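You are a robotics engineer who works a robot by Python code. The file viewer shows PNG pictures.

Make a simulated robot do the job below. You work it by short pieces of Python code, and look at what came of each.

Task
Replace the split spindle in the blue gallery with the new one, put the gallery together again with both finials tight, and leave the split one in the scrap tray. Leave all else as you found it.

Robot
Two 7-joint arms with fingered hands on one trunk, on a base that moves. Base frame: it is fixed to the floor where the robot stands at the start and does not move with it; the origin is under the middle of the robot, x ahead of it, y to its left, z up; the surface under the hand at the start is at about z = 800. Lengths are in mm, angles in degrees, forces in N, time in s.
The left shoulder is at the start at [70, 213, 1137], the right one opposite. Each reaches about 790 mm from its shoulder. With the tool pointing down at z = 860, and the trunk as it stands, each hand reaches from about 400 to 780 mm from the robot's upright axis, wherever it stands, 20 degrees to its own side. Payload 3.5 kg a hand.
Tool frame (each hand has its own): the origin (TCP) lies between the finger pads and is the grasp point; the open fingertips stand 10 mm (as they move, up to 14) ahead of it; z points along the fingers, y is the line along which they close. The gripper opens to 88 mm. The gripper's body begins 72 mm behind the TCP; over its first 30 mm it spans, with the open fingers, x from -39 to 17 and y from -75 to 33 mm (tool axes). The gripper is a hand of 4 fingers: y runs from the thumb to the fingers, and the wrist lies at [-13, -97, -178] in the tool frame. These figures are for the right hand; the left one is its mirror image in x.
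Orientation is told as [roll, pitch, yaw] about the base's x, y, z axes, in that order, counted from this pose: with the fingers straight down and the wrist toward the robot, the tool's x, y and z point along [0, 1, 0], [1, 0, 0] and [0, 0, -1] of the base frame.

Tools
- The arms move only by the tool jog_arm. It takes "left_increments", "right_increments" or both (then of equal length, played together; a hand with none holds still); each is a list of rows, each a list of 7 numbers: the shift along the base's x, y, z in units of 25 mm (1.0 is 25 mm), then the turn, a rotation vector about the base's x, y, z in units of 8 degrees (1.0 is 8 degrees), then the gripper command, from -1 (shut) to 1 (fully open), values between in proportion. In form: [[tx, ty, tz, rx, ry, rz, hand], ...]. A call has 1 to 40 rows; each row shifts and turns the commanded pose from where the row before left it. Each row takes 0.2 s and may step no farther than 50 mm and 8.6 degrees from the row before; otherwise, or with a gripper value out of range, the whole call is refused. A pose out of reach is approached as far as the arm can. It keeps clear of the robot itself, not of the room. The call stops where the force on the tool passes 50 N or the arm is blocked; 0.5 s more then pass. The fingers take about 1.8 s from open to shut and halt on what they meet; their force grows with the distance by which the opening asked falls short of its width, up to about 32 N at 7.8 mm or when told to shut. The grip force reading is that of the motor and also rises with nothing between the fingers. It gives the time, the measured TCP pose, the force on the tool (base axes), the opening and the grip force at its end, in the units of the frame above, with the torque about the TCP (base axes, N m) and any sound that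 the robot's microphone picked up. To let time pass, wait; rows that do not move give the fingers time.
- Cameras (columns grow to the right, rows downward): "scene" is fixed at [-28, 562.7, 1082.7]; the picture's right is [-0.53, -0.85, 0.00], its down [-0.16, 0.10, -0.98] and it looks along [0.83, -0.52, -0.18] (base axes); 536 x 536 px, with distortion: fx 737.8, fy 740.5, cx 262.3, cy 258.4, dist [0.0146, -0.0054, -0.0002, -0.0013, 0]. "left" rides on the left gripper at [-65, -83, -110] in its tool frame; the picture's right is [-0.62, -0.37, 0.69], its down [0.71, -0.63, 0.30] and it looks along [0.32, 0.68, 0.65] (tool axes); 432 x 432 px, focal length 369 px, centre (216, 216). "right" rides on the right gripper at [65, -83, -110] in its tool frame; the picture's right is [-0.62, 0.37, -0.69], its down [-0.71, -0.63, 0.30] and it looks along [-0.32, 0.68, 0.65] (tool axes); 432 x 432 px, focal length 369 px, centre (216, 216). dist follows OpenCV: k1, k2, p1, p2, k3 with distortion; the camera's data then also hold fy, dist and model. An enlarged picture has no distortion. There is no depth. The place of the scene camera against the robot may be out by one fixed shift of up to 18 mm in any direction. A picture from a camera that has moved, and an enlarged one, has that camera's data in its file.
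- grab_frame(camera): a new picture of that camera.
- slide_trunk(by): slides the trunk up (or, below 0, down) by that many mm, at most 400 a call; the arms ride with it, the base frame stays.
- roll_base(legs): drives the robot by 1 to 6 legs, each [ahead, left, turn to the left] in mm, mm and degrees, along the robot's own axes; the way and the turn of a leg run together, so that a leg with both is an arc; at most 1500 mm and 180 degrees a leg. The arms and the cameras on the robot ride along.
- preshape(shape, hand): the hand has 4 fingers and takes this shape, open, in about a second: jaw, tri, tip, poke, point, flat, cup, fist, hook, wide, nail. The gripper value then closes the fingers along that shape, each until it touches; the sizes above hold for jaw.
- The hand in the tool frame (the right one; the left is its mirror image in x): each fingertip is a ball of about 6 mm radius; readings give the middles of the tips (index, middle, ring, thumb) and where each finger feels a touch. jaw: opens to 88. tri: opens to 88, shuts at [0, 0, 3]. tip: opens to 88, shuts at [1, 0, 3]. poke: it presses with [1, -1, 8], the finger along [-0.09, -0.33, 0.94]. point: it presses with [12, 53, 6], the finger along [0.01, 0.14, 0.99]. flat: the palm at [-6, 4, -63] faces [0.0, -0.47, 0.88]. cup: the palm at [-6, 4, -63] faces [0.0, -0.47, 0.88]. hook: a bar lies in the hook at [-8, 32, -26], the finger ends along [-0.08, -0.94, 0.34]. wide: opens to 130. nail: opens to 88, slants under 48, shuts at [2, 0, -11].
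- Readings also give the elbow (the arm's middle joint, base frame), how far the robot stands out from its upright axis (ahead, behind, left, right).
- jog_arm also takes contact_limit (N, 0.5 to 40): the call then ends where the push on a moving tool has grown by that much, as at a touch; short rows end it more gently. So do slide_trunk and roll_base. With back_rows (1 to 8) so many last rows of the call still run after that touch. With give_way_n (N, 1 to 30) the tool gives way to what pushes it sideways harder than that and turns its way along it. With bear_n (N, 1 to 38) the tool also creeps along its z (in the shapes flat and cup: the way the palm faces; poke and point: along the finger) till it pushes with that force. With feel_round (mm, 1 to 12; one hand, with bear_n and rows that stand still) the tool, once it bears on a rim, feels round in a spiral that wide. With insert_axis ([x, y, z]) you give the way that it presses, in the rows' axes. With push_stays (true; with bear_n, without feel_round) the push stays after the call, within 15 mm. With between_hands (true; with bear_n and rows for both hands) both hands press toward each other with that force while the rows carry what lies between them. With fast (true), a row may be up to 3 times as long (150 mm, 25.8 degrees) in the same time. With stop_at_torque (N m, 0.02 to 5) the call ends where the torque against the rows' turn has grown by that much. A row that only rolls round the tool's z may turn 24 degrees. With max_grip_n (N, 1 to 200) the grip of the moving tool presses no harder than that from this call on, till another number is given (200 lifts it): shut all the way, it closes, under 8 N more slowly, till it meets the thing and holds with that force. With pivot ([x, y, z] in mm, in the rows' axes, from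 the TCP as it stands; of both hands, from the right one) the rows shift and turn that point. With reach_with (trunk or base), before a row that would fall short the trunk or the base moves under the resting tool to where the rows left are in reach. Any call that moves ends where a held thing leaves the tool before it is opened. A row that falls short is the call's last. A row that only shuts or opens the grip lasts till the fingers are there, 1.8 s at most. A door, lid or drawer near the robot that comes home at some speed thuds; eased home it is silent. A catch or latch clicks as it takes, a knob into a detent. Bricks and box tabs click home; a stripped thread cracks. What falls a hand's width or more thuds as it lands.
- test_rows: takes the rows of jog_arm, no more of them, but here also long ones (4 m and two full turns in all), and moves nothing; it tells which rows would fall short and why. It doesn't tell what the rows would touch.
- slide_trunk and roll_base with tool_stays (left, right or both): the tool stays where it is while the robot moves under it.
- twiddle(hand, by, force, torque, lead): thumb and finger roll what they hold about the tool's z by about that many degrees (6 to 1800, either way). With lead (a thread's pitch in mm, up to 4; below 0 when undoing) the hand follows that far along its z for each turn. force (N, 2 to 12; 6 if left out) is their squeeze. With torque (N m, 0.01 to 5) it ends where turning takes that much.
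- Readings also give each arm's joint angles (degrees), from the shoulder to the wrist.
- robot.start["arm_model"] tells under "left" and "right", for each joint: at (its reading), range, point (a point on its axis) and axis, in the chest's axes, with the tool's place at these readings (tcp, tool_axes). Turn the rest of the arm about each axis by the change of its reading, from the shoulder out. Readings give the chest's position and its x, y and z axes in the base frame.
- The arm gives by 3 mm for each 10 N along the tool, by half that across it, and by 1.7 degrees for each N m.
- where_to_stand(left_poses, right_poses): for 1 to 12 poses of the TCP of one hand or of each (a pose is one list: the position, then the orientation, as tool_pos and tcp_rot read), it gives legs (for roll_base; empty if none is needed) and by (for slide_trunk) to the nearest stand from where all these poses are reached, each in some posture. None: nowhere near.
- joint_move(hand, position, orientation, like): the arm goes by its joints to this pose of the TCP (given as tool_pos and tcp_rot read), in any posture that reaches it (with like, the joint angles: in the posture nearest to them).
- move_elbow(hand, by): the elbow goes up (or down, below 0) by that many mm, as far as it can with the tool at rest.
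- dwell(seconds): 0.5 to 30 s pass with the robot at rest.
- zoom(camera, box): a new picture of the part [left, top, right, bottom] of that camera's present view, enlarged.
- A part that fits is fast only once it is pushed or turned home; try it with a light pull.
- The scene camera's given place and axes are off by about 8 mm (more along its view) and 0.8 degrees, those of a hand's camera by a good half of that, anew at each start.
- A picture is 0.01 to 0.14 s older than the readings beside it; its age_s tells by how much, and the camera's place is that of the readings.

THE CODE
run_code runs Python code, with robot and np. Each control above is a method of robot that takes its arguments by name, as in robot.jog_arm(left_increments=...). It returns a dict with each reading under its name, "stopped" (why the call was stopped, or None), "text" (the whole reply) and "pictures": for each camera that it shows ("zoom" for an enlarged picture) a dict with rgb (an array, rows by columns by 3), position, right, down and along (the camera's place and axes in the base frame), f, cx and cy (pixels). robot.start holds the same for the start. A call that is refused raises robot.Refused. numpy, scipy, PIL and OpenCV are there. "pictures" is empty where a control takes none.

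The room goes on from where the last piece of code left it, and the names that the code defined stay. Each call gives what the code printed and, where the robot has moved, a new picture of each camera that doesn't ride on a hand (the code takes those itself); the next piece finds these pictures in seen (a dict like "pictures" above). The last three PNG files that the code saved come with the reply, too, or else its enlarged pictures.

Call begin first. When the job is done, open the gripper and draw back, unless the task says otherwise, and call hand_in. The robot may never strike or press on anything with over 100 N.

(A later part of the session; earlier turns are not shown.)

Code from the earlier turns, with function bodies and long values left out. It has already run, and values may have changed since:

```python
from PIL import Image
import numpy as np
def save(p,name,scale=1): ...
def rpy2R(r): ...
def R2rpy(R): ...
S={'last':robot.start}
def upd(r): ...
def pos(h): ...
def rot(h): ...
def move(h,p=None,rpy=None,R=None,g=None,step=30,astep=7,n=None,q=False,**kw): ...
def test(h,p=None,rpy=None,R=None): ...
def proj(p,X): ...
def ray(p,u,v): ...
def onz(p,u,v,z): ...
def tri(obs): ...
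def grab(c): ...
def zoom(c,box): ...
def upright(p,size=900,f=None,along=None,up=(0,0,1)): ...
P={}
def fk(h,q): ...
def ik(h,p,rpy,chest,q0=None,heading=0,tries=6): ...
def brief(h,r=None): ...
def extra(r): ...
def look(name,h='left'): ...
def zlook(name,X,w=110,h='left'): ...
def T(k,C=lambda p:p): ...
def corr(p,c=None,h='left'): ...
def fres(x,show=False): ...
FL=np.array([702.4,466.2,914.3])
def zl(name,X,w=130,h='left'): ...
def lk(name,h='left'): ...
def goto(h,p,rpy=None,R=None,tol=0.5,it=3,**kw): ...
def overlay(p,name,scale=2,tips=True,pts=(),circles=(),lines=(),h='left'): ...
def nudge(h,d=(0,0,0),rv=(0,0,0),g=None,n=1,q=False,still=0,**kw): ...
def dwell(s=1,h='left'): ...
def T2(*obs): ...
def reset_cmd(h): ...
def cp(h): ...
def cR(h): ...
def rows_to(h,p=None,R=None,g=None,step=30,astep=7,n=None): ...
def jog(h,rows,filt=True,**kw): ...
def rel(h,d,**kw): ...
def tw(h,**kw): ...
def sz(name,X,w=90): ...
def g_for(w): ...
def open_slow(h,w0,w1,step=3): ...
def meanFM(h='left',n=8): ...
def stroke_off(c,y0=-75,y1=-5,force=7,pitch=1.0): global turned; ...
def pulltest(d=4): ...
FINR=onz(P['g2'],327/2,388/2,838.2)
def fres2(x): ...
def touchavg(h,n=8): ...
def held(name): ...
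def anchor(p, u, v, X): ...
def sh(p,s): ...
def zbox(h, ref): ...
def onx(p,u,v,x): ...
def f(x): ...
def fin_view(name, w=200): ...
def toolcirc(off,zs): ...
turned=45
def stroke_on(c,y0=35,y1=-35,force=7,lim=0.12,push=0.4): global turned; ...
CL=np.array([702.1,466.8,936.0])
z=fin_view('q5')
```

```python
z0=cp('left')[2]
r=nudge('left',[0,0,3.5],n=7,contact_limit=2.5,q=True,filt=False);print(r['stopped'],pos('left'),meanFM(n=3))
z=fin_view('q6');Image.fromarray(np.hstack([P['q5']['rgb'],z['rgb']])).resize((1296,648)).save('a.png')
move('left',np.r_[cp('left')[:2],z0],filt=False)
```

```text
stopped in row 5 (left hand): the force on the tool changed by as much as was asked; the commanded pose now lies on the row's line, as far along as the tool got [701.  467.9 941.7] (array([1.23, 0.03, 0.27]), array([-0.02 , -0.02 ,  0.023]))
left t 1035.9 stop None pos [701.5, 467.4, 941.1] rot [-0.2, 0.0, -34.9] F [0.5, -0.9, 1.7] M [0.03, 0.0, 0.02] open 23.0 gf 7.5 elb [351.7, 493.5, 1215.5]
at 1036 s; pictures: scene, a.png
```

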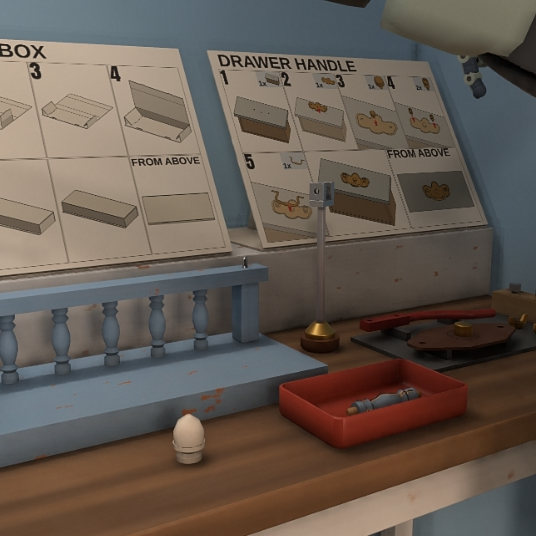

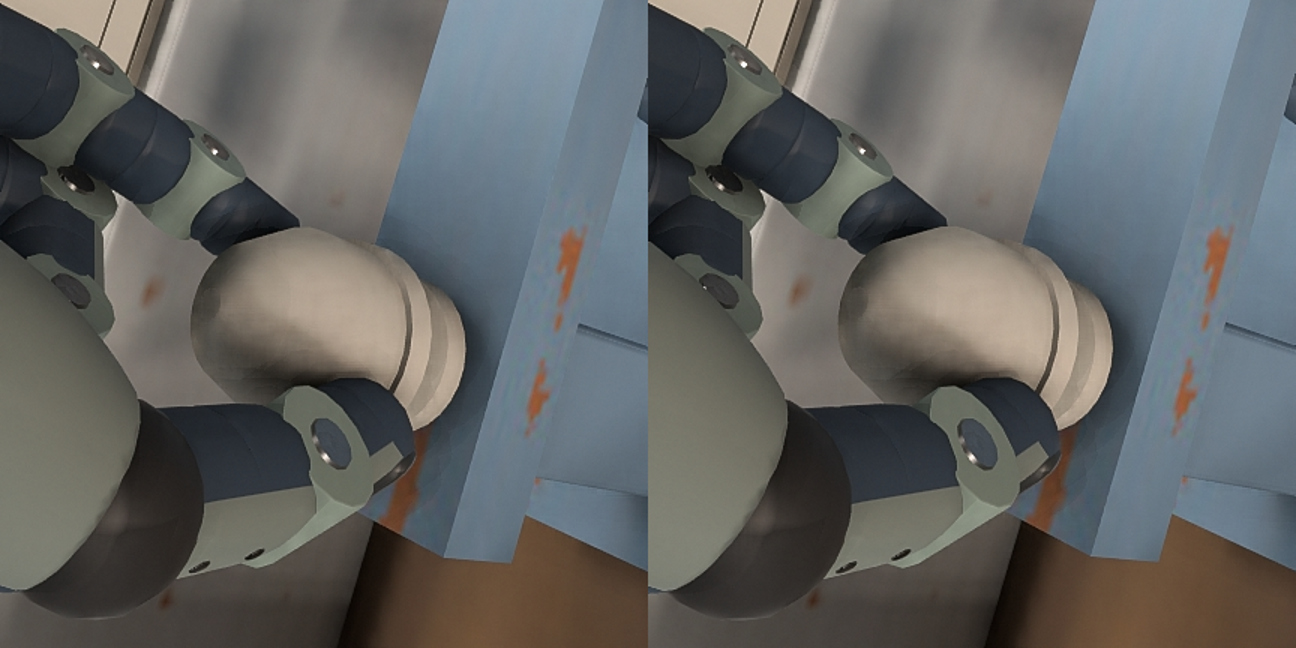

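```python
CL=np.array([702.4,466.8,935.0])
for i in range(13):
    r,M=stroke_on(CL)
    if r['stopped'] or M[2]>0.05: break
z=fin_view('q7');overlay(z,'a.png',tips=False,pts=[FL+[0,0,38.2],[688.7,489.2,914.1]],circles=[(FL+[0,0,15.5],13.5),(FL,11)])
```

```text
604 None [702.9 465.4 937.5] [-0.1, 0.2, -35.0] [-1.5  -2.43  0.03] [-0.003  0.003  0.03 ] 20.4
674 None [702.4 464.8 936.3] [0.1, 0.0, -34.7] [-1.1 -2.2 -0.1] [ 0.02  -0.013  0.003] 17.7
744 None [704.5 466.6 938.2] [0.1, 0.0, -35.1] [-0.33 -2.3   0.  ] [-0.003  0.04   0.02 ] 22.1
814 None [702.4 466.7 938.9] [0.3, 0.0, -35.0] [-2.43 -0.67  0.3 ] [0.003 0.007 0.03 ] 19.1
884 None [701.8 468.5 937.6] [0.0, 0.0, -35.0] [-1.3  -1.87 -0.2 ] [0.013 0.02  0.017] 20.6
954 None [702.8 467.1 938.2] [0.0, 0.1, -35.1] [-0.73 -2.37  0.07] [-0.017 -0.003  0.027] 21.6
1024 None [702.3 465.9 938.7] [0.1, -0.2, -35.1] [-0.13 -2.57 -0.1 ] [ 0.    -0.017  0.007] 19.7
1095 None [702.7 467.1 938.6] [-0.2, 0.3, -35.1] [-2.73 -2.3  -0.13] [ 0.003 -0.01   0.037] 21.8
1165 None [702.4 465.3 938.8] [0.0, -0.1, -35.1] [-2.4  -0.67 -0.23] [0.    0.023 0.033] 19.5
1235 None [702.9 467.8 937.8] [0.1, 0.1, -35.0] [-0.93 -1.7   0.73] [ 0.02  -0.003  0.047] 22.1
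1305 None [702.3 466.5 937.7] [-0.2, 0.3, -34.8] [-3.   -0.83 -0.37] [ 0.013  0.003 -0.003] 21.7
1375 None [701.7 466.  938.3] [-0.1, 0.1, -35.0] [-1.6   0.33  0.53] [-0.003 -0.     0.013] 19.6
1445 None [702.2 467.5 939.1] [-0.2, 0.2, -34.9] [-1.47 -0.23  0.03] [-0.007 -0.017  0.033] 22.0
at 1169 s; pictures: scene, a.png
```

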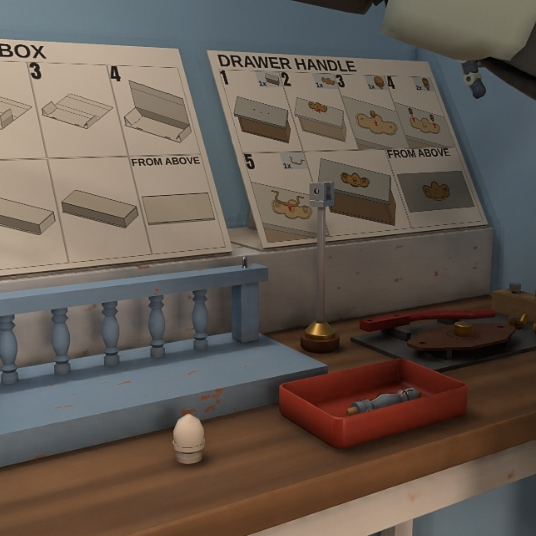

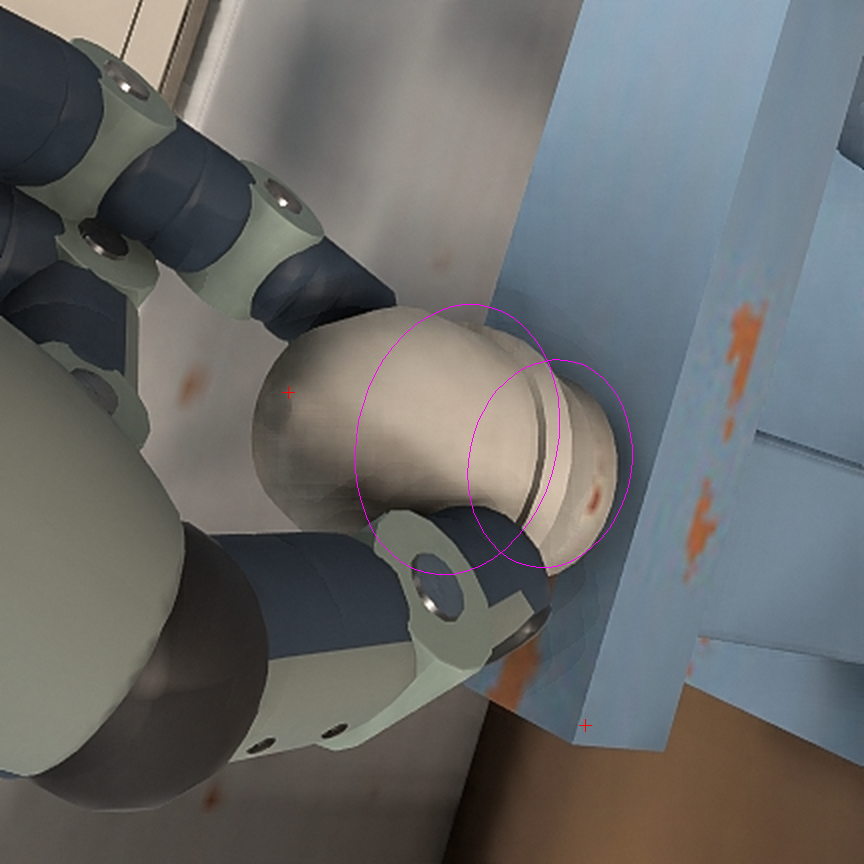

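```python
def regrip(c,y0,force):
    nudge('left',g=g_for(36),still=1,q=True)
    move('left',c,rpy=[0,0,y0],astep=8,q=True)
    assert not S['last']['stopped'],S['last']['stopped']
    nudge('left',g=-1,max_grip_n=force,still=2,q=True)
def creep(nsteps,step=10,stopM=0.08,n=6):
    global turned
    for i in range(nsteps):
        a0=S['last']['left_tcp_rot'][2]
        r=nudge('left',[0,0,-0.1],rv=[0,0,-step],n=3,q=True,filt=False,stop_at_torque=0.15)
        turned+=a0-r['left_tcp_rot'][2];extra(r)
        F,M=meanFM(n=n);print(round(turned),r['left_tcp_rot'][2],F,M,r['left_opening'])
        if r['stopped'] or M[2]>stopM: return True
    return False
regrip(np.array([702.2,466.5,935]),35,12);print(meanFM(n=4))
done=creep(7)
z=fin_view('q8');overlay(z,'a.png',tips=False)
```

```text
(array([ 0.48, -0.55, -0.02]), array([-0.002,  0.002, -0.02 ]))
1455 24.9 [-2.17  0.08  0.08] [-0.007 -0.002  0.028] 20.4
1464 15.2 [-2.03 -0.38 -0.12] [-0.005  0.008  0.01 ] 20.2
1475 5.0 [-2.4   0.2   0.12] [0.    0.018 0.027] 20.1
1484 -4.8 [-1.23  0.88  0.25] [-0.008 -0.01   0.043] 20.2
1494 -14.6 [-1.1   1.4   0.25] [-0.007  0.003 -0.002] 20.5
1504 -24.7 [-1.47  1.    0.08] [-0.003 -0.008  0.057] 18.8
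1514 -34.7 [ 0.77 -0.38 -0.4 ] [-0.008  0.     0.092] 19.6
at 1205 s; pictures: scene, a.png
```

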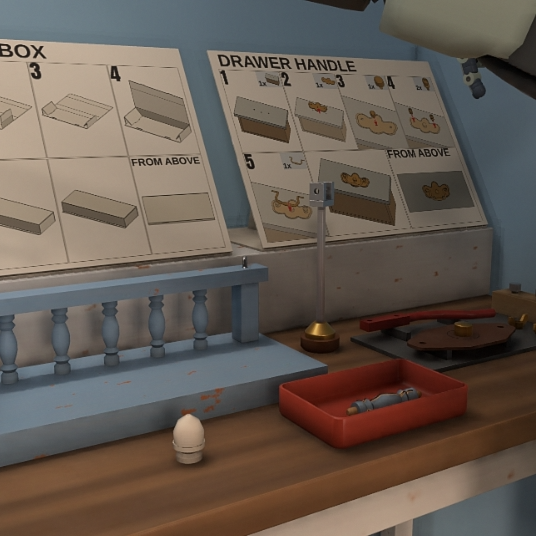

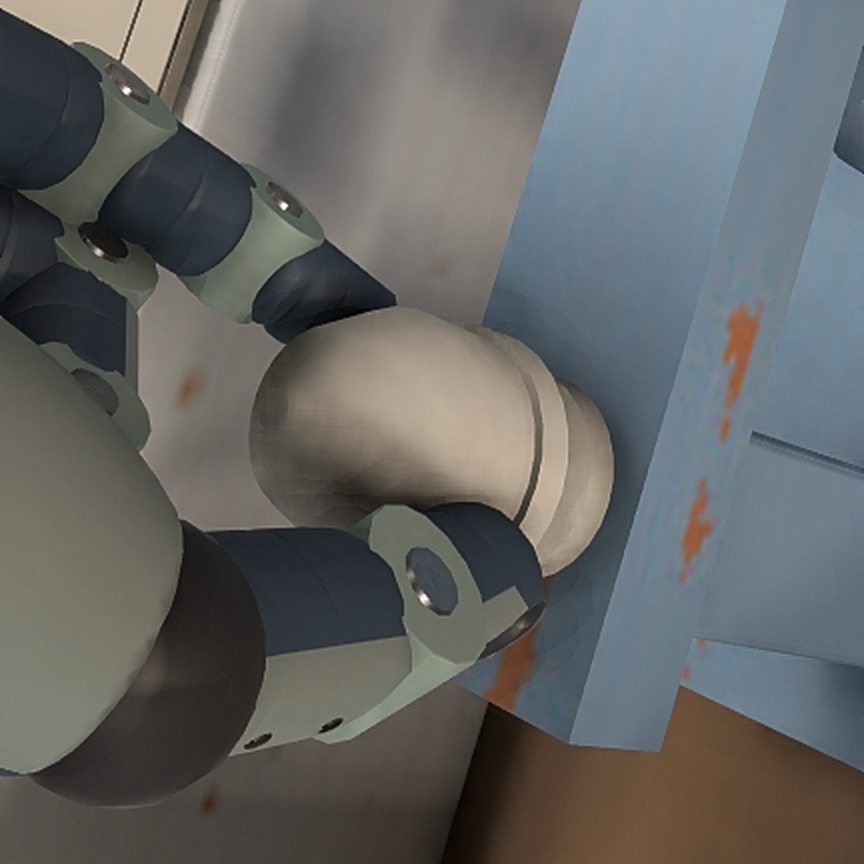

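```python
regrip(np.array([702.4,466.5,935]),10,14);print(meanFM(n=4))
done=creep(8,step=4,stopM=0.135,n=8)
z=fin_view('q9');overlay(z,'a.png',tips=False)
```

```text
(array([ 0.08, -2.02,  0.35]), array([-0.015, -0.005, -0.015]))
1518 6.4 [ 0.08 -0.56  0.32] [ 0.    -0.023  0.085] 17.7
1522 2.4 [ 1.66  0.55 -0.08] [ 0.007 -0.032  0.1  ] 19.3
1526 -1.6 [1.55 0.44 0.28] [ 0.011 -0.014  0.105] 19.1
1530 -5.7 [ 0.34 -2.17  0.05] [ 0.012 -0.01   0.097] 18.6
1534 -9.6 [-0.16 -2.37  0.25] [-0.001 -0.005  0.12 ] 18.5
1538 -13.4 [-0.21 -3.18 -0.08] [-0.005 -0.036  0.135] 18.8
1542 -17.3 [ 0.06 -3.59 -0.03] [-0.015 -0.032  0.144] 18.8
at 1248 s; pictures: scene, a.png
```

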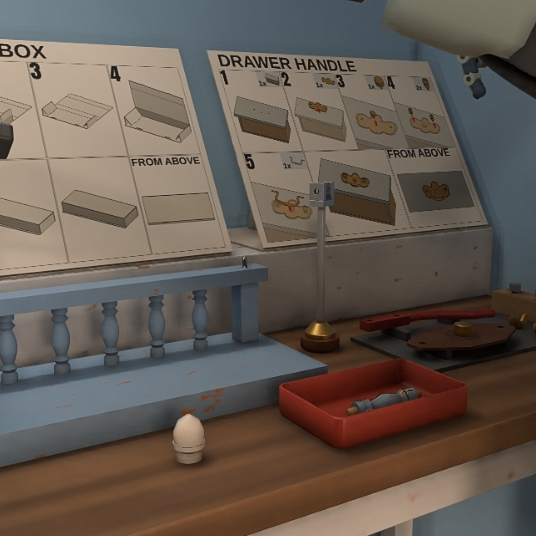

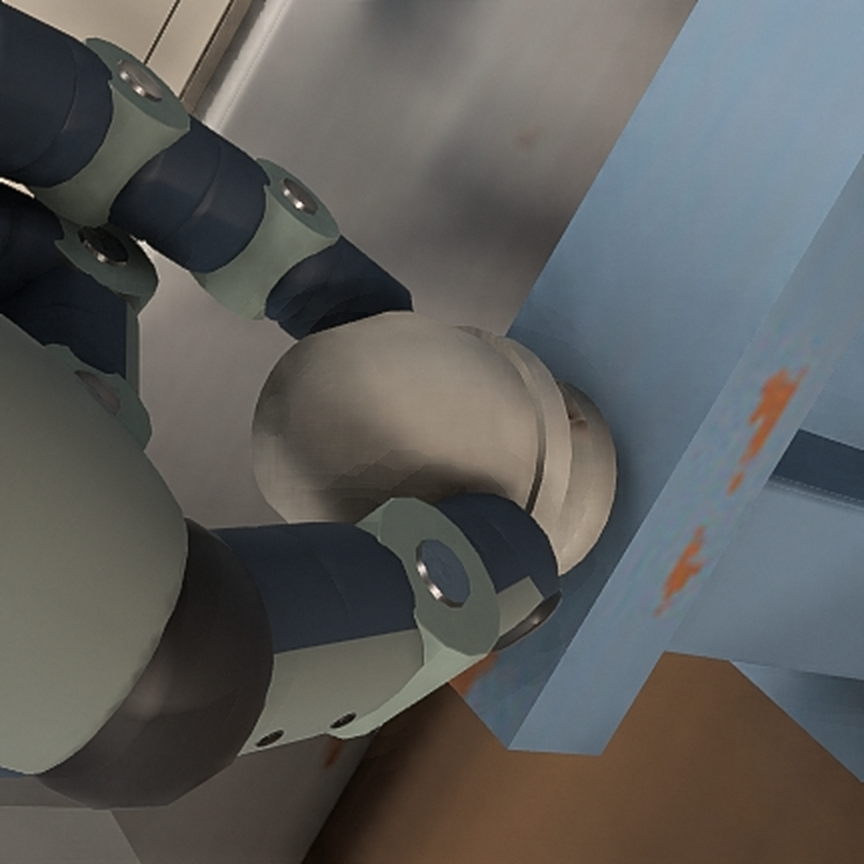

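```python
done=creep(3,step=4,stopM=0.165,n=8)
nudge('left',g=g_for(42),still=2)
move('left',[702.4,466.5,990],step=10)
z=zl('r1',FL+[0,0,20],w=150);overlay(z,'a.png',tips=False,pts=[FL+[0,0,38.2],[688.7,489.2,914.1]])
move('left',[600,380,985],rpy=[0,0,0],step=20)
move('left',np.r_[FINR[:2],960],step=20)
move('left',np.r_[FINR[:2],872],step=20)
z=zl('r2',FINR+[0,0,20],w=150);overlay(z,'c.png',tips=False,pts=[FINR+[0,0,38.2]],circles=[(FINR+[0,0,15.5],13.5)])
```

```text
1546 -21.5 [ 1.21 -3.31 -0.05] [-0.015 -0.011  0.154] 18.8
1550 -25.4 [-0.62 -2.8   0.05] [-0.02  -0.013  0.159] 18.8
1553 -29.3 [-0.59 -3.01 -0.54] [-0.008 -0.019  0.18 ] 18.8
left t 1265.2 stop None pos [702.5, 466.6, 939.1] rot [0.0, 0.3, -29.7] F [0.7, -0.4, -0.1] M [0.04, 0.02, -0.05] open 41.5 gf 0.1 elb [348.1, 498.6, 1216.5]
left t 1267.0 stop None pos [702.4, 467.7, 993.4] rot [0.0, 0.3, -29.7] F [-0.2, -0.3, -0.7] M [0.0, 0.0, 0.0] open 41.5 gf 0.1 elb [341.7, 490.9, 1247.2]
left t 1269.0 stop None pos [601.4, 379.9, 987.8] rot [0.1, 0.0, 0.4] F [-0.8, 0.0, -0.5] M [0.02, -0.01, 0.03] open 41.5 gf 0.2 elb [285.4, 525.9, 1277.5]
left t 1270.8 stop None pos [510.4, 308.4, 964.7] rot [0.2, 0.0, 0.3] F [0.7, -0.6, -0.6] M [-0.02, 0.01, 0.01] open 41.5 gf 0.1 elb [286.1, 503.7, 1297.3]
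left t 1272.1 stop None pos [511.8, 309.9, 873.7] rot [0.1, 0.0, 0.3] F [-0.5, -0.2, -0.1] M [0.01, 0.0, 0.01] open 41.5 gf 0.0 elb [331.0, 500.3, 1250.5]
at 1272 s; pictures: scene, a.png, c.png
```

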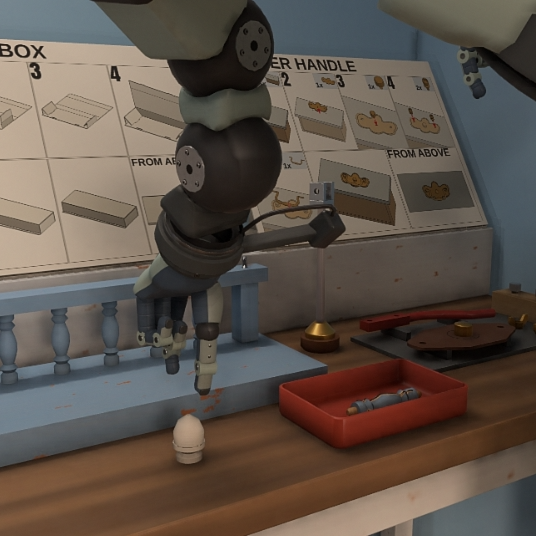

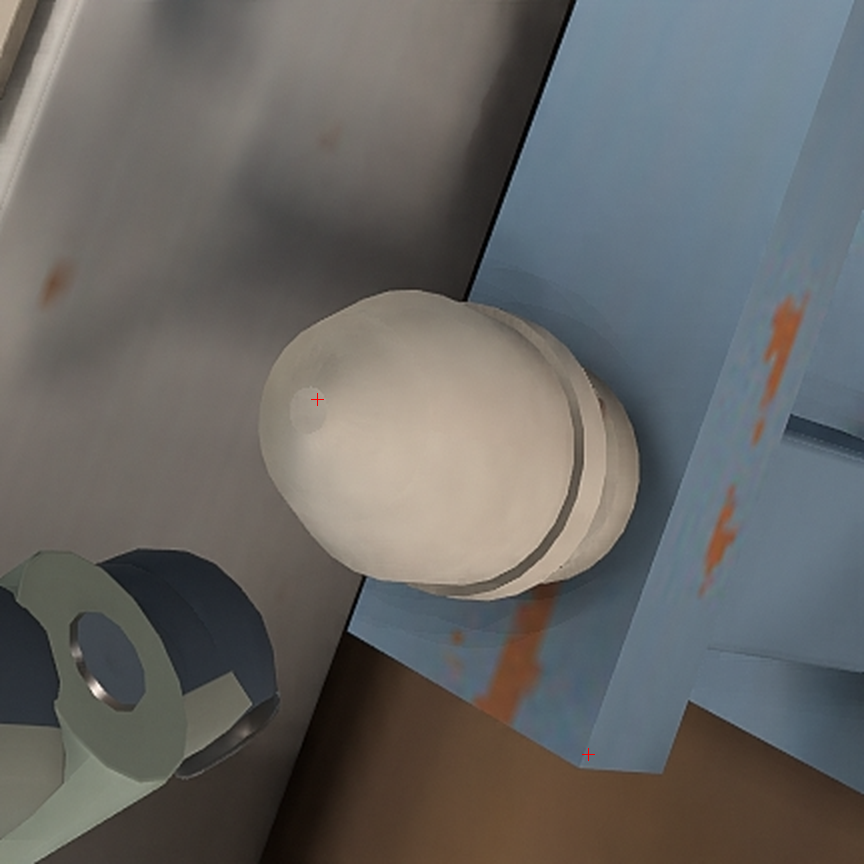

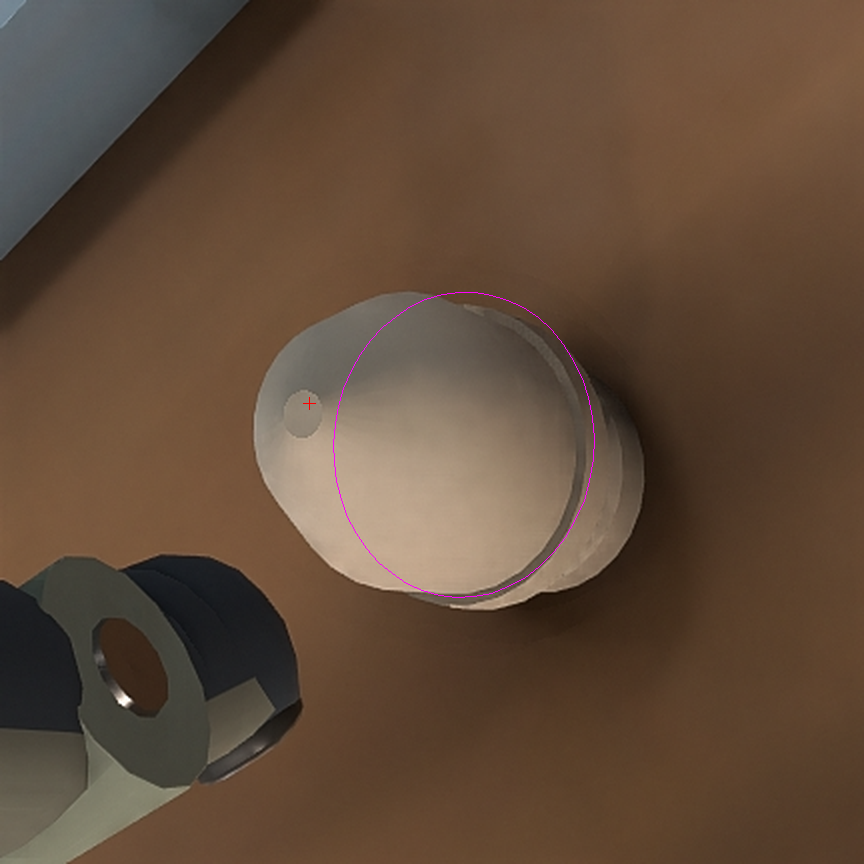

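```python
Ft=onz(P['r2'],303/2,414/2,838.2);d=Ft-P['r2']['tcp'];print(Ft,d)
nudge('left',[d[0]+0.3,d[1]+0.7,821.5-pos('left')[2]],n=6,contact_limit=3,filt=False,still=1)
z=fin_view('r3');c=pos('left');overlay(z,'a.png',pts=[np.r_[c[:2],838.2]],circles=[(np.r_[c[:2],815.5],13.5),(np.r_[c[:2],800],11)])
nudge('left',g=-1,max_grip_n=7,still=2);A,B=touchavg('left',4);print(meanFM(n=2))
z=fin_view('r4');c=pos('left');overlay(z,'b.png',pts=[np.r_[c[:2],838.2]],circles=[(np.r_[c[:2],815.5],13.5),(np.r_[c[:2],800],11)])
```

```text
[510.60903429 309.78628374 838.2       ] [ -1.19096571  -0.11371626 -35.5       ]
left t 1274.8 stop None pos [510.7, 310.2, 823.1] rot [0.1, 0.0, 0.3] F [1.1, -0.2, -0.1] M [-0.01, 0.01, 0.01] open 41.5 gf 0.1 elb [349.4, 498.9, 1211.9]
left t 1276.7 stop None pos [510.7, 310.0, 823.0] rot [0.1, 0.0, 0.3] F [-0.2, 0.1, -0.3] M [-0.01, -0.02, 0.01] open 17.5 gf 6.8 elb [349.4, 498.9, 1211.9]
touch [[-0.7, 11.1, 4.0], [-1.0, -14.3, 1.8]] tips [[-0.7, 14.0, 3.9], [-1.0, -18.8, 2.9]] 4
(array([-0.1 ,  0.15,  0.  ]), array([-0.01 , -0.005, -0.02 ]))
at 1280 s; pictures: scene, a.png, b.png
```

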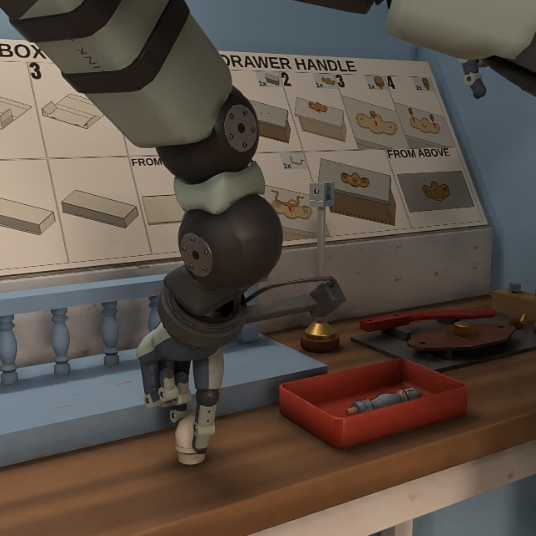

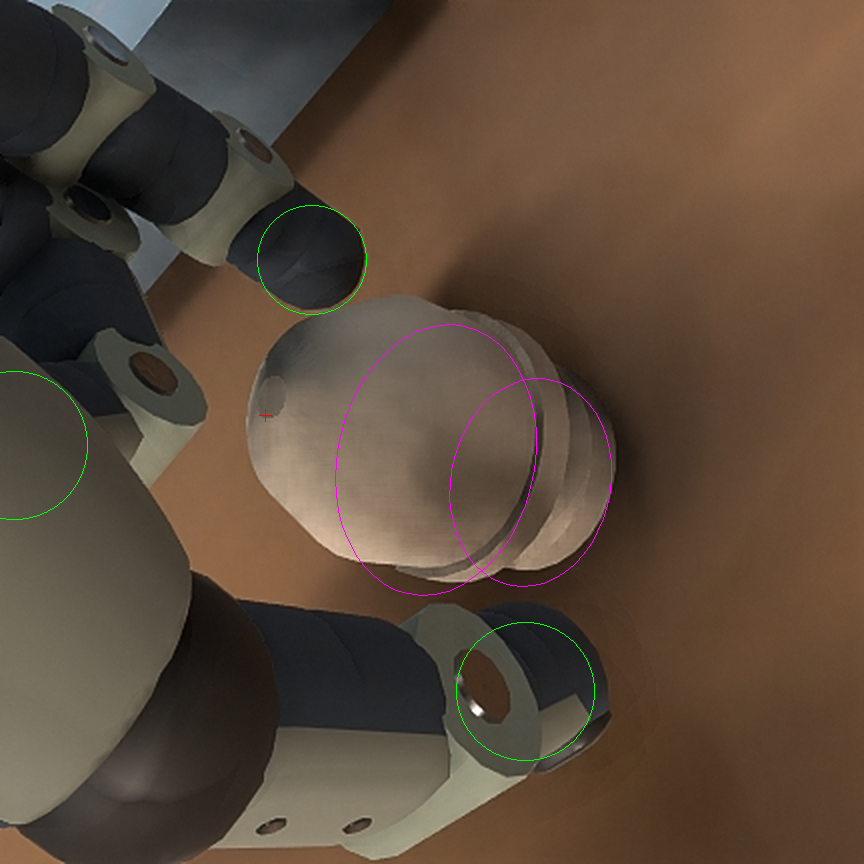

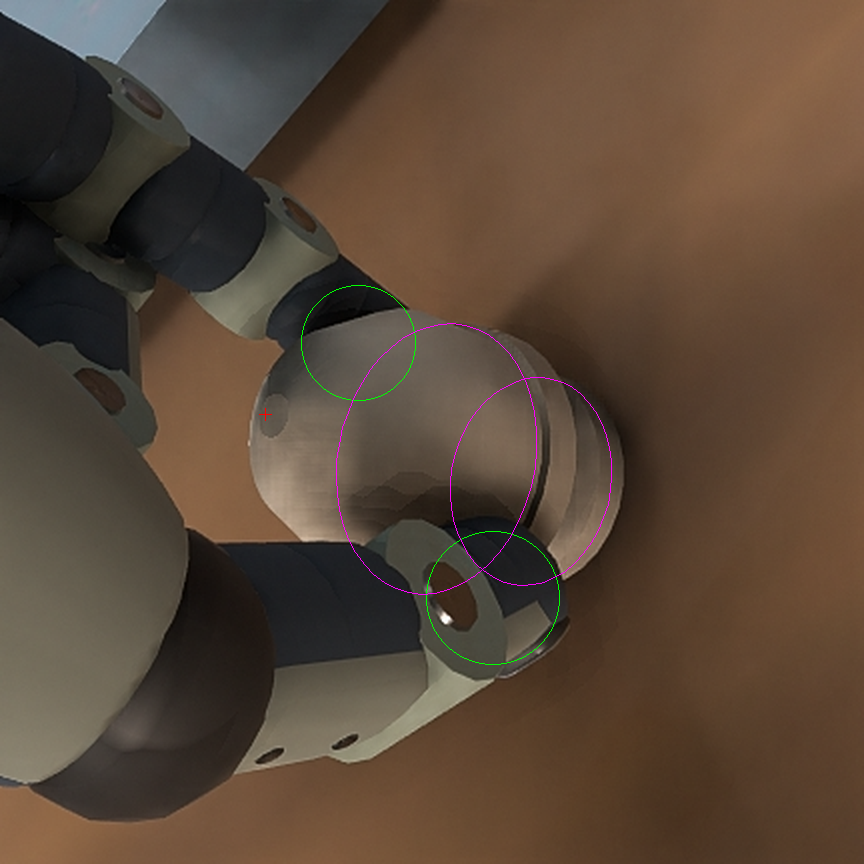

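```python
nudge('left',[0,0,20],n=5,filt=False)
nudge('left',[0,0,130],n=8)
move('left',[620,230,990],rpy=[0,0,-8],step=15)
move('left',[701.0,144.0,985],rpy=[0,0,-8],step=15)
move('left',[701.0,144.0,966],rpy=[0,0,-8],step=6,contact_limit=3)
dwell(0.6)
z=zl('t1',pos('left')+[0,0,-20],w=170)
B0=pos('left')+rot('left')@[-0.9,-1.7,22.7]
overlay(z,'a.png',tips=False,pts=[np.r_[B0[:2],927.3],np.r_[B0[:2],915]],circles=toolcirc((-0.9,-1.7),[(7.2,13.5),(22.7,11)]))
P['t1s']=zoom('scene',[200,200,290,290]);save(P['t1s'],'b.png',1.5)
```

```text
left t 1281.7 stop None pos [510.6, 309.7, 842.7] rot [0.2, 0.0, 0.3] F [0.3, 0.3, -0.3] M [0.0, 0.02, 0.0] open 17.3 gf 7.1 elb [344.9, 498.1, 1224.5]
left t 1283.8 stop None pos [510.8, 310.2, 970.7] rot [0.1, 0.0, 0.3] F [-0.3, 0.3, -0.3] M [-0.01, 0.04, -0.01] open 17.3 gf 7.0 elb [283.9, 506.2, 1300.8]
left t 1286.4 stop None pos [621.6, 229.0, 990.8] rot [-0.2, -0.2, -8.1] F [0.1, 0.2, -0.3] M [0.03, 0.01, -0.02] open 17.3 gf 7.1 elb [352.9, 428.9, 1302.0]
left t 1288.9 stop None pos [701.6, 144.0, 986.0] rot [-0.2, -0.2, -8.0] F [0.2, 0.8, -0.4] M [-0.02, 0.01, -0.03] open 17.0 gf 6.4 elb [401.7, 323.2, 1276.6]
left t 1290.1 stop None pos [701.1, 144.1, 966.8] rot [0.0, 0.3, -8.0] F [0.1, 0.5, -0.2] M [0.01, 0.02, 0.03] open 17.0 gf 7.1 elb [404.1, 321.6, 1265.6]
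left t 1290.7 stop None pos [701.1, 144.0, 968.3] rot [0.0, 0.3, -8.0] F [0.1, -0.1, -0.4] M [-0.02, 0.0, 0.02] open 17.0 gf 6.9 elb [400.7, 323.4, 1266.6]
at 1291 s; pictures: scene, a.png, b.png
```

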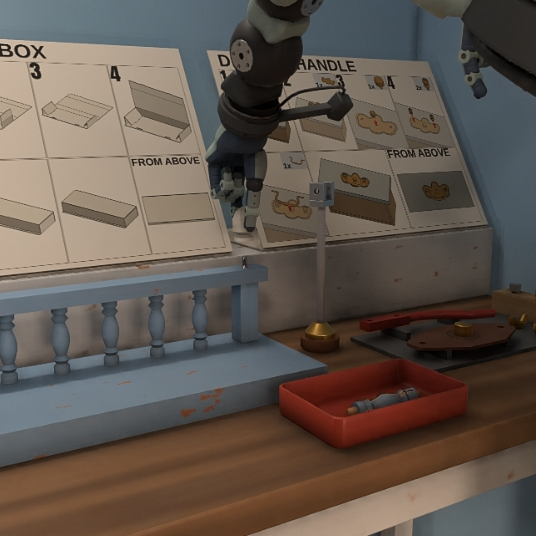

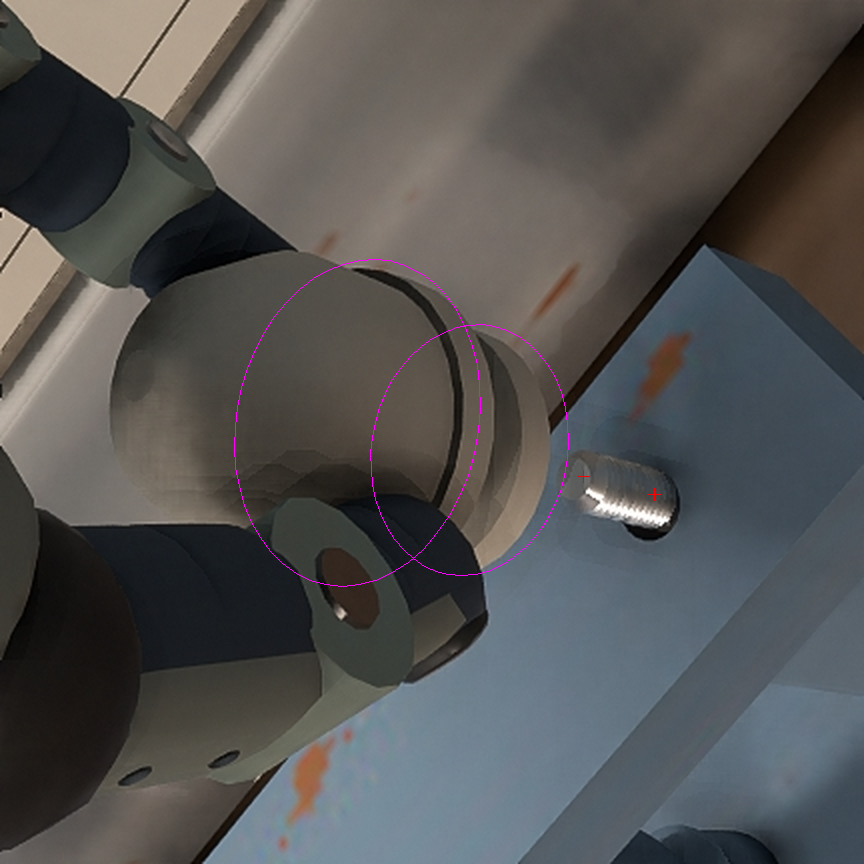

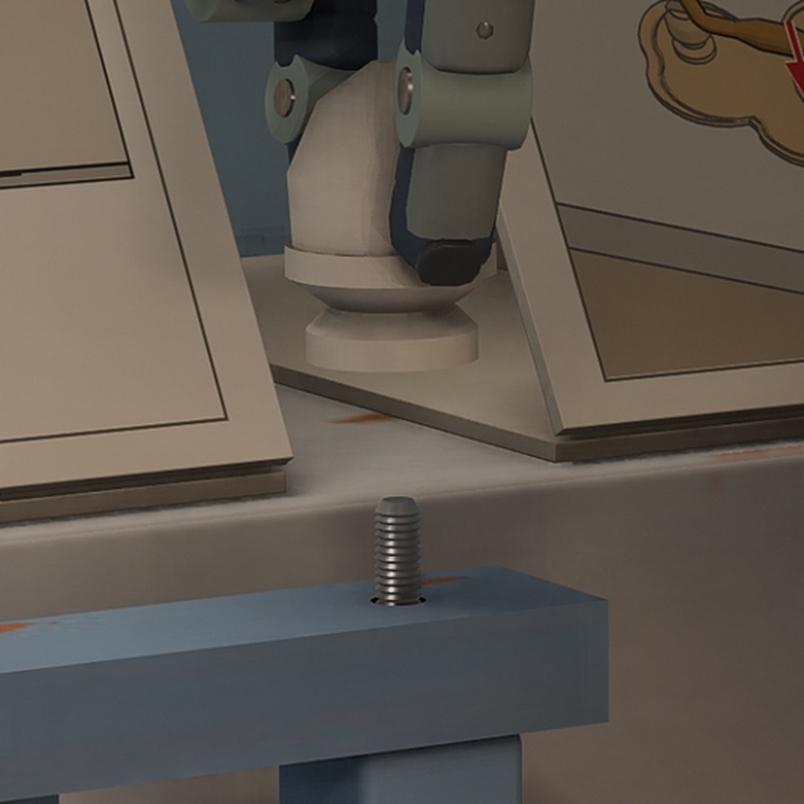

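```python
ST=onz(P['t1'],575/2,479/2,927.3);sS=anchor(P['t1s'],397.5/1.5,500/1.5,ST)
Bf,rb=tri([(sh(P['t1s'],sS),392/1.5,360/1.5),(P['t1'],452/2,448/2)]);print(ST,Bf-ST,rb)
d=ST-Bf
nudge('left',[d[0],d[1],d[2]+3.5],n=6,contact_limit=2.5,filt=False,still=1)
P['t2s']=zoom('scene',[200,200,290,290]);save(P['t2s'],'b.png',1.5)
```

```text
[699.76699389 144.16990079 927.3       ] [ 0.59832536  0.31723117 18.25157897] [0.1 0.1]
left t 1292.3 stop None pos [699.9, 143.1, 951.6] rot [-0.1, 0.3, -8.0] F [-0.2, -0.5, 0.0] M [-0.02, 0.02, -0.02] open 17.0 gf 6.6 elb [404.2, 321.4, 1261.7]
at 1292 s; pictures: scene, b.png
```

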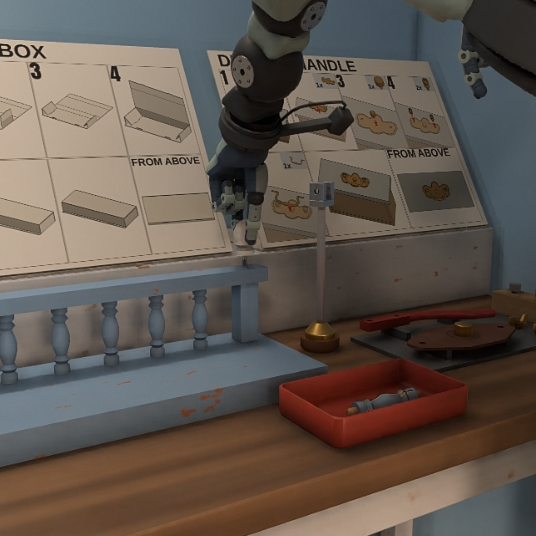

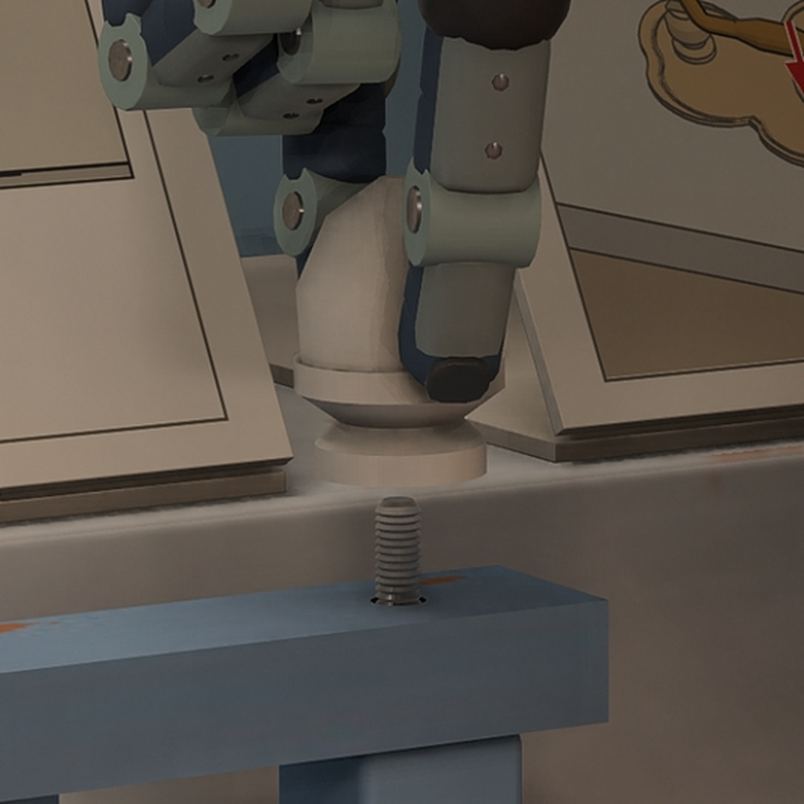

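```python
r=nudge('left',[0.2,0.3,-14],n=20,contact_limit=2,filt=False)
F,M=meanFM(n=3);print(F,M)
P['t3s']=zoom('scene',[200,220,290,310]);save(P['t3s'],'a.png',1.5)
if pos('left')[2]<944:
    nudge('left',[F[0]*0.4,F[1]*0.4,-0.7],n=2,still=1,filt=False);print(meanFM(n=3))
    for i in range(4):
        r=nudge('left',[0,0,-0.15],rv=[0,0,-15],n=3,q=True,filt=False,stop_at_torque=0.15);print(r['stopped'],pos('left'),S['last']['left_tcp_rot'],meanFM(n=4));extra(r)
        if r['stopped']: break
    P['t4s']=zoom('scene',[200,220,290,310]);save(P['t4s'],'b.png',1.5)
```

```text
left t 1296.7 stop stopped in row 19 (left hand): the force on the tool changed by as much as was asked; the commanded pose now lies on the row's line, as far along as the tool got pos [700.8, 143.6, 938.5] rot [0.0, 0.3, -8.0] F [0.7, 0.8, -1.0] M [-0.01, -0.03, 0.01] open 16.6 gf 7.4 elb [404.7, 320.5, 1256.4]
   >> stopped in row 19 (left hand): the force on the tool changed by as much as was asked; the commanded pose now lies on the row's line, as far along as the tool got
[ 0.93  1.2  -0.97] [ 0.02  -0.01   0.003]
left t 1298.9 stop None pos [701.0, 143.7, 938.5] rot [-0.1, 0.3, -8.0] F [-1.3, 1.4, -0.4] M [0.01, 0.0, -0.01] open 16.6 gf 7.0 elb [410.9, 320.8, 1254.1]
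(array([-0.8, -0.1, -0.6]), array([ 0.02 , -0.023, -0.01 ]))
None [701.1 143.6 938.4] [0.0, 0.0, -23.3] (array([ 0.78, -1.7 , -1.18]), array([-0.005, -0.008,  0.02 ]))
None [700.6 143.1 938.2] [0.1, 0.1, -38.0] (array([ 0.55, -2.38,  0.27]), array([-0.03 , -0.04 ,  0.005]))
None [701.4 143.4 939.5] [-0.1, 0.0, -53.1] (array([ 1.08, -2.  ,  1.7 ]), array([ 0.003, -0.008, -0.005]))
None [701.2 143.6 939.8] [-0.1, 0.0, -68.2] (array([-0.7 , -1.62,  1.48]), array([-0.015, -0.008,  0.022]))
at 1313 s; pictures: scene, a.png, b.png
```

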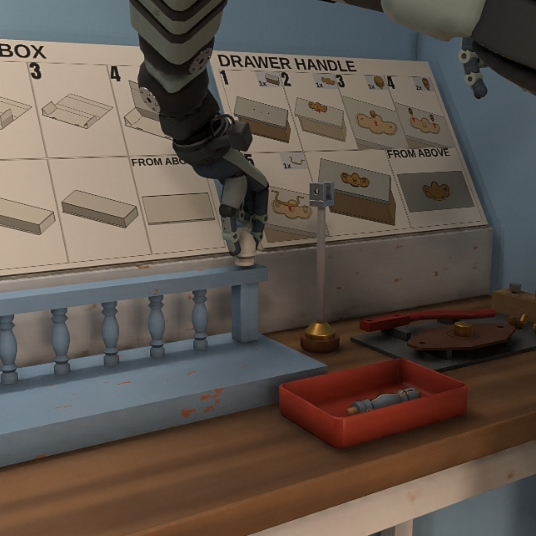

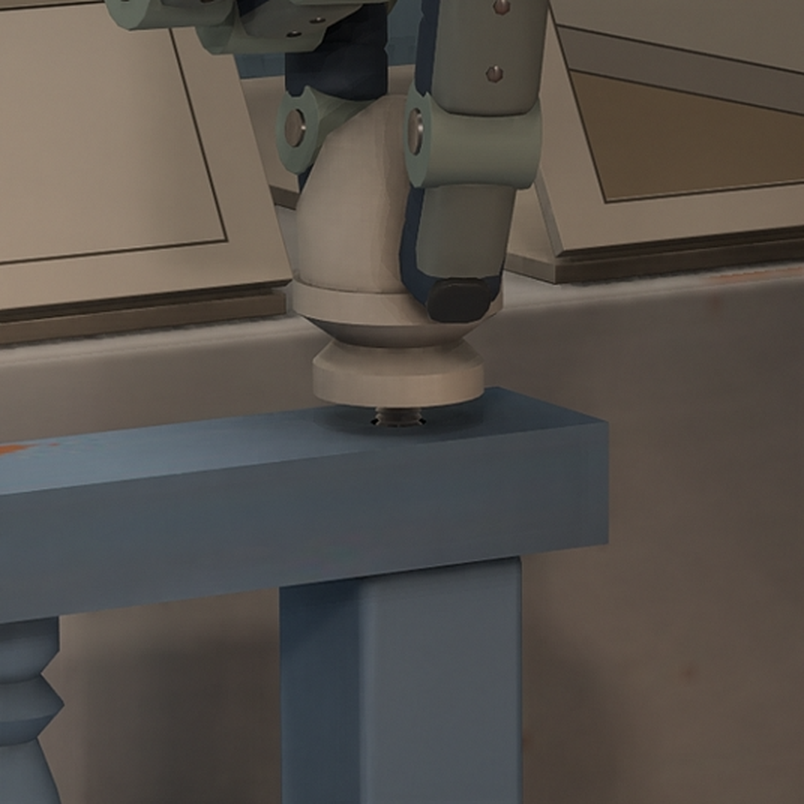

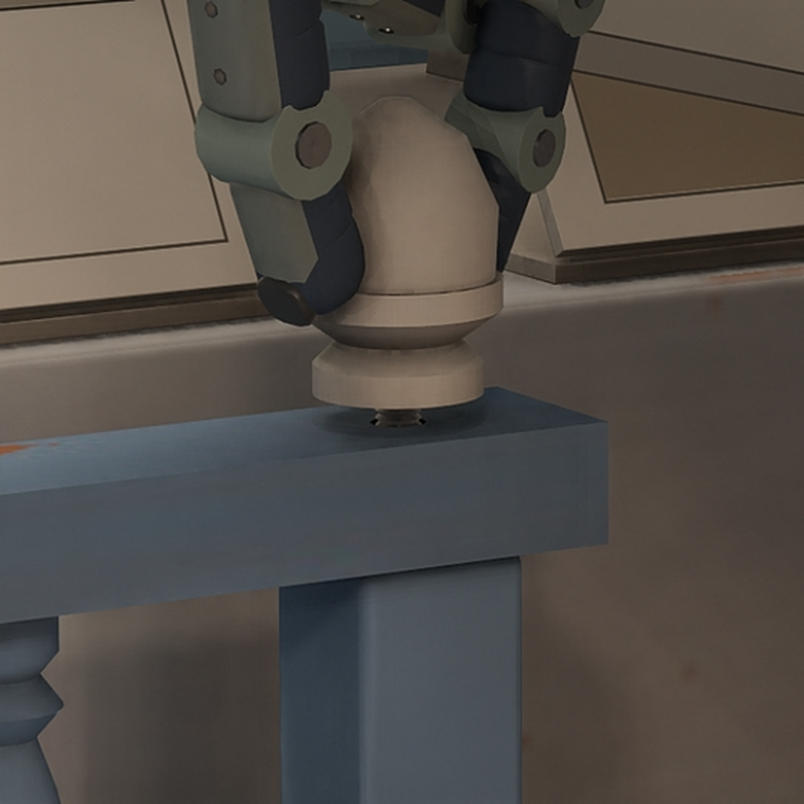

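```python
turned=60
CR=np.array([700.0,143.8,935.5])
for i in range(10):
    r,M=stroke_on(CR,y0=-5,y1=-75)
    if r['stopped'] or M[2]>0.055: break
P['t5s']=zoom('scene',[200,220,290,310]);save(P['t5s'],'a.png',1.5)
```

```text
130 None [700.7 143.6 942.6] [-0.2, -0.2, -75.3] [-1.   -2.1  -0.37] [-0.007  0.007  0.023] 20.9
200 None [699.  142.9 939.8] [-0.1, 0.0, -75.1] [-1.37 -2.3   0.47] [-0.023  0.013  0.017] 19.7
270 None [699.8 143.4 940.3] [0.0, 0.0, -75.0] [ 0.7  -2.3  -0.33] [-0.023 -0.017  0.027] 18.4
340 None [699.8 142.2 940.7] [0.2, -0.2, -75.0] [-0.23 -3.5  -0.23] [-0.043  0.003  0.04 ] 19.5
410 None [700.3 143.9 940.9] [0.0, 0.2, -75.0] [ 0.57 -2.17  0.03] [-0.017 -0.037  0.017] 21.2
480 None [699.  144.4 940.5] [0.3, -0.1, -75.0] [ 2.17 -1.9  -0.33] [-0.027 -0.003  0.047] 17.6
550 None [698.5 144.  939.9] [0.2, 0.1, -75.0] [ 1.57 -0.6   0.03] [-0.01  -0.007  0.013] 22.6
620 None [700.3 144.7 939.7] [-0.1, 0.1, -75.1] [ 1.07 -3.    0.17] [-0.023  0.003  0.03 ] 21.4
690 None [698.  144.8 940.5] [0.0, -0.1, -74.8] [ 0.9  -2.17 -0.13] [-0.003 -0.02   0.033] 19.7
760 None [699.1 144.4 940.9] [0.2, 0.3, -74.8] [ 0.67 -1.93 -0.67] [-0.013  0.013  0.027] 20.9
at 1413 s; pictures: scene, a.png
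```

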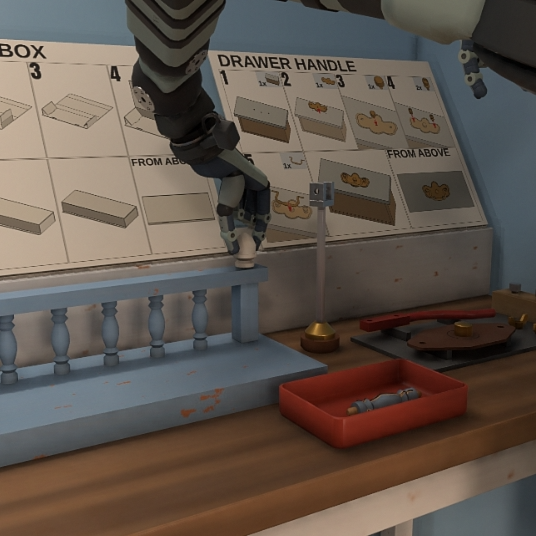

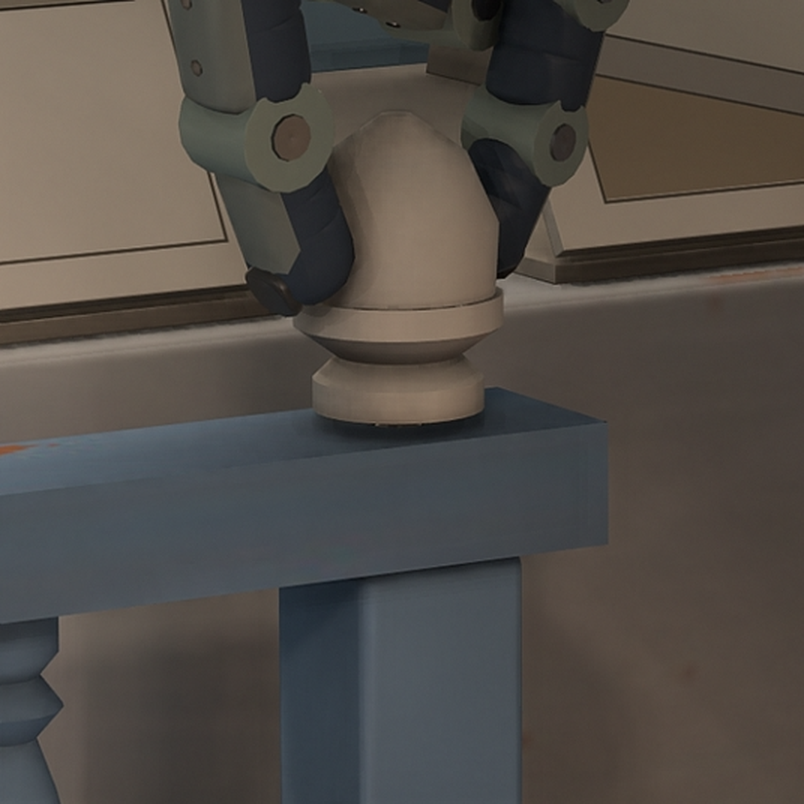

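```python
CR=np.array([700.0,143.4,934.0])
for i in range(10):
    r,M=stroke_on(CR,y0=-5,y1=-75)
    if r['stopped'] or M[2]>0.06: break
P['t6s']=zoom('scene',[200,220,290,310]);save(P['t6s'],'a.png',1.5)
```

```text
830 None [699.1 141.9 937.7] [-0.1, 0.0, -74.6] [ 0.5  -2.9  -0.47] [-0.01  -0.003  0.027] 18.7
900 None [699.2 143.2 939.1] [0.0, 0.0, -74.9] [ 0.57 -3.87 -0.23] [-0.047 -0.003  0.01 ] 18.4
970 None [699.8 143.3 938.1] [0.1, 0.0, -74.9] [ 2.1  -1.93  0.43] [-0.027 -0.01  -0.003] 17.7
1040 None [700.1 143.6 938.1] [0.0, 0.0, -74.9] [-0.9  -0.9  -0.27] [0.    0.013 0.017] 18.6
1110 None [700.4 144.5 938.6] [-0.1, 0.1, -74.7] [ 1.   -2.67 -0.33] [-0.013  0.007  0.017] 19.9
1180 None [700.6 144.  938.5] [0.2, 0.2, -74.7] [ 0.87 -2.17 -0.  ] [-0.003 -0.027  0.04 ] 18.9
1250 None [699.  142.4 938.9] [-0.1, 0.0, -74.7] [ 0.37 -2.43  0.03] [-0.013 -0.007  0.023] 17.1
1320 None [699.6 143.4 938.2] [0.0, 0.3, -75.1] [ 0.07 -2.13  0.07] [0.003 0.013 0.02 ] 20.6
1390 None [698.6 144.2 938.6] [0.2, 0.1, -75.0] [-1.63 -1.2   0.9 ] [-0.003 -0.017  0.003] 22.4
1460 None [698.7 143.  938.8] [0.0, -0.1, -74.8] [-0.83 -1.63  0.  ] [-0.037 -0.003  0.01 ] 18.4
at 1512 s; pictures: scene, a.png
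```

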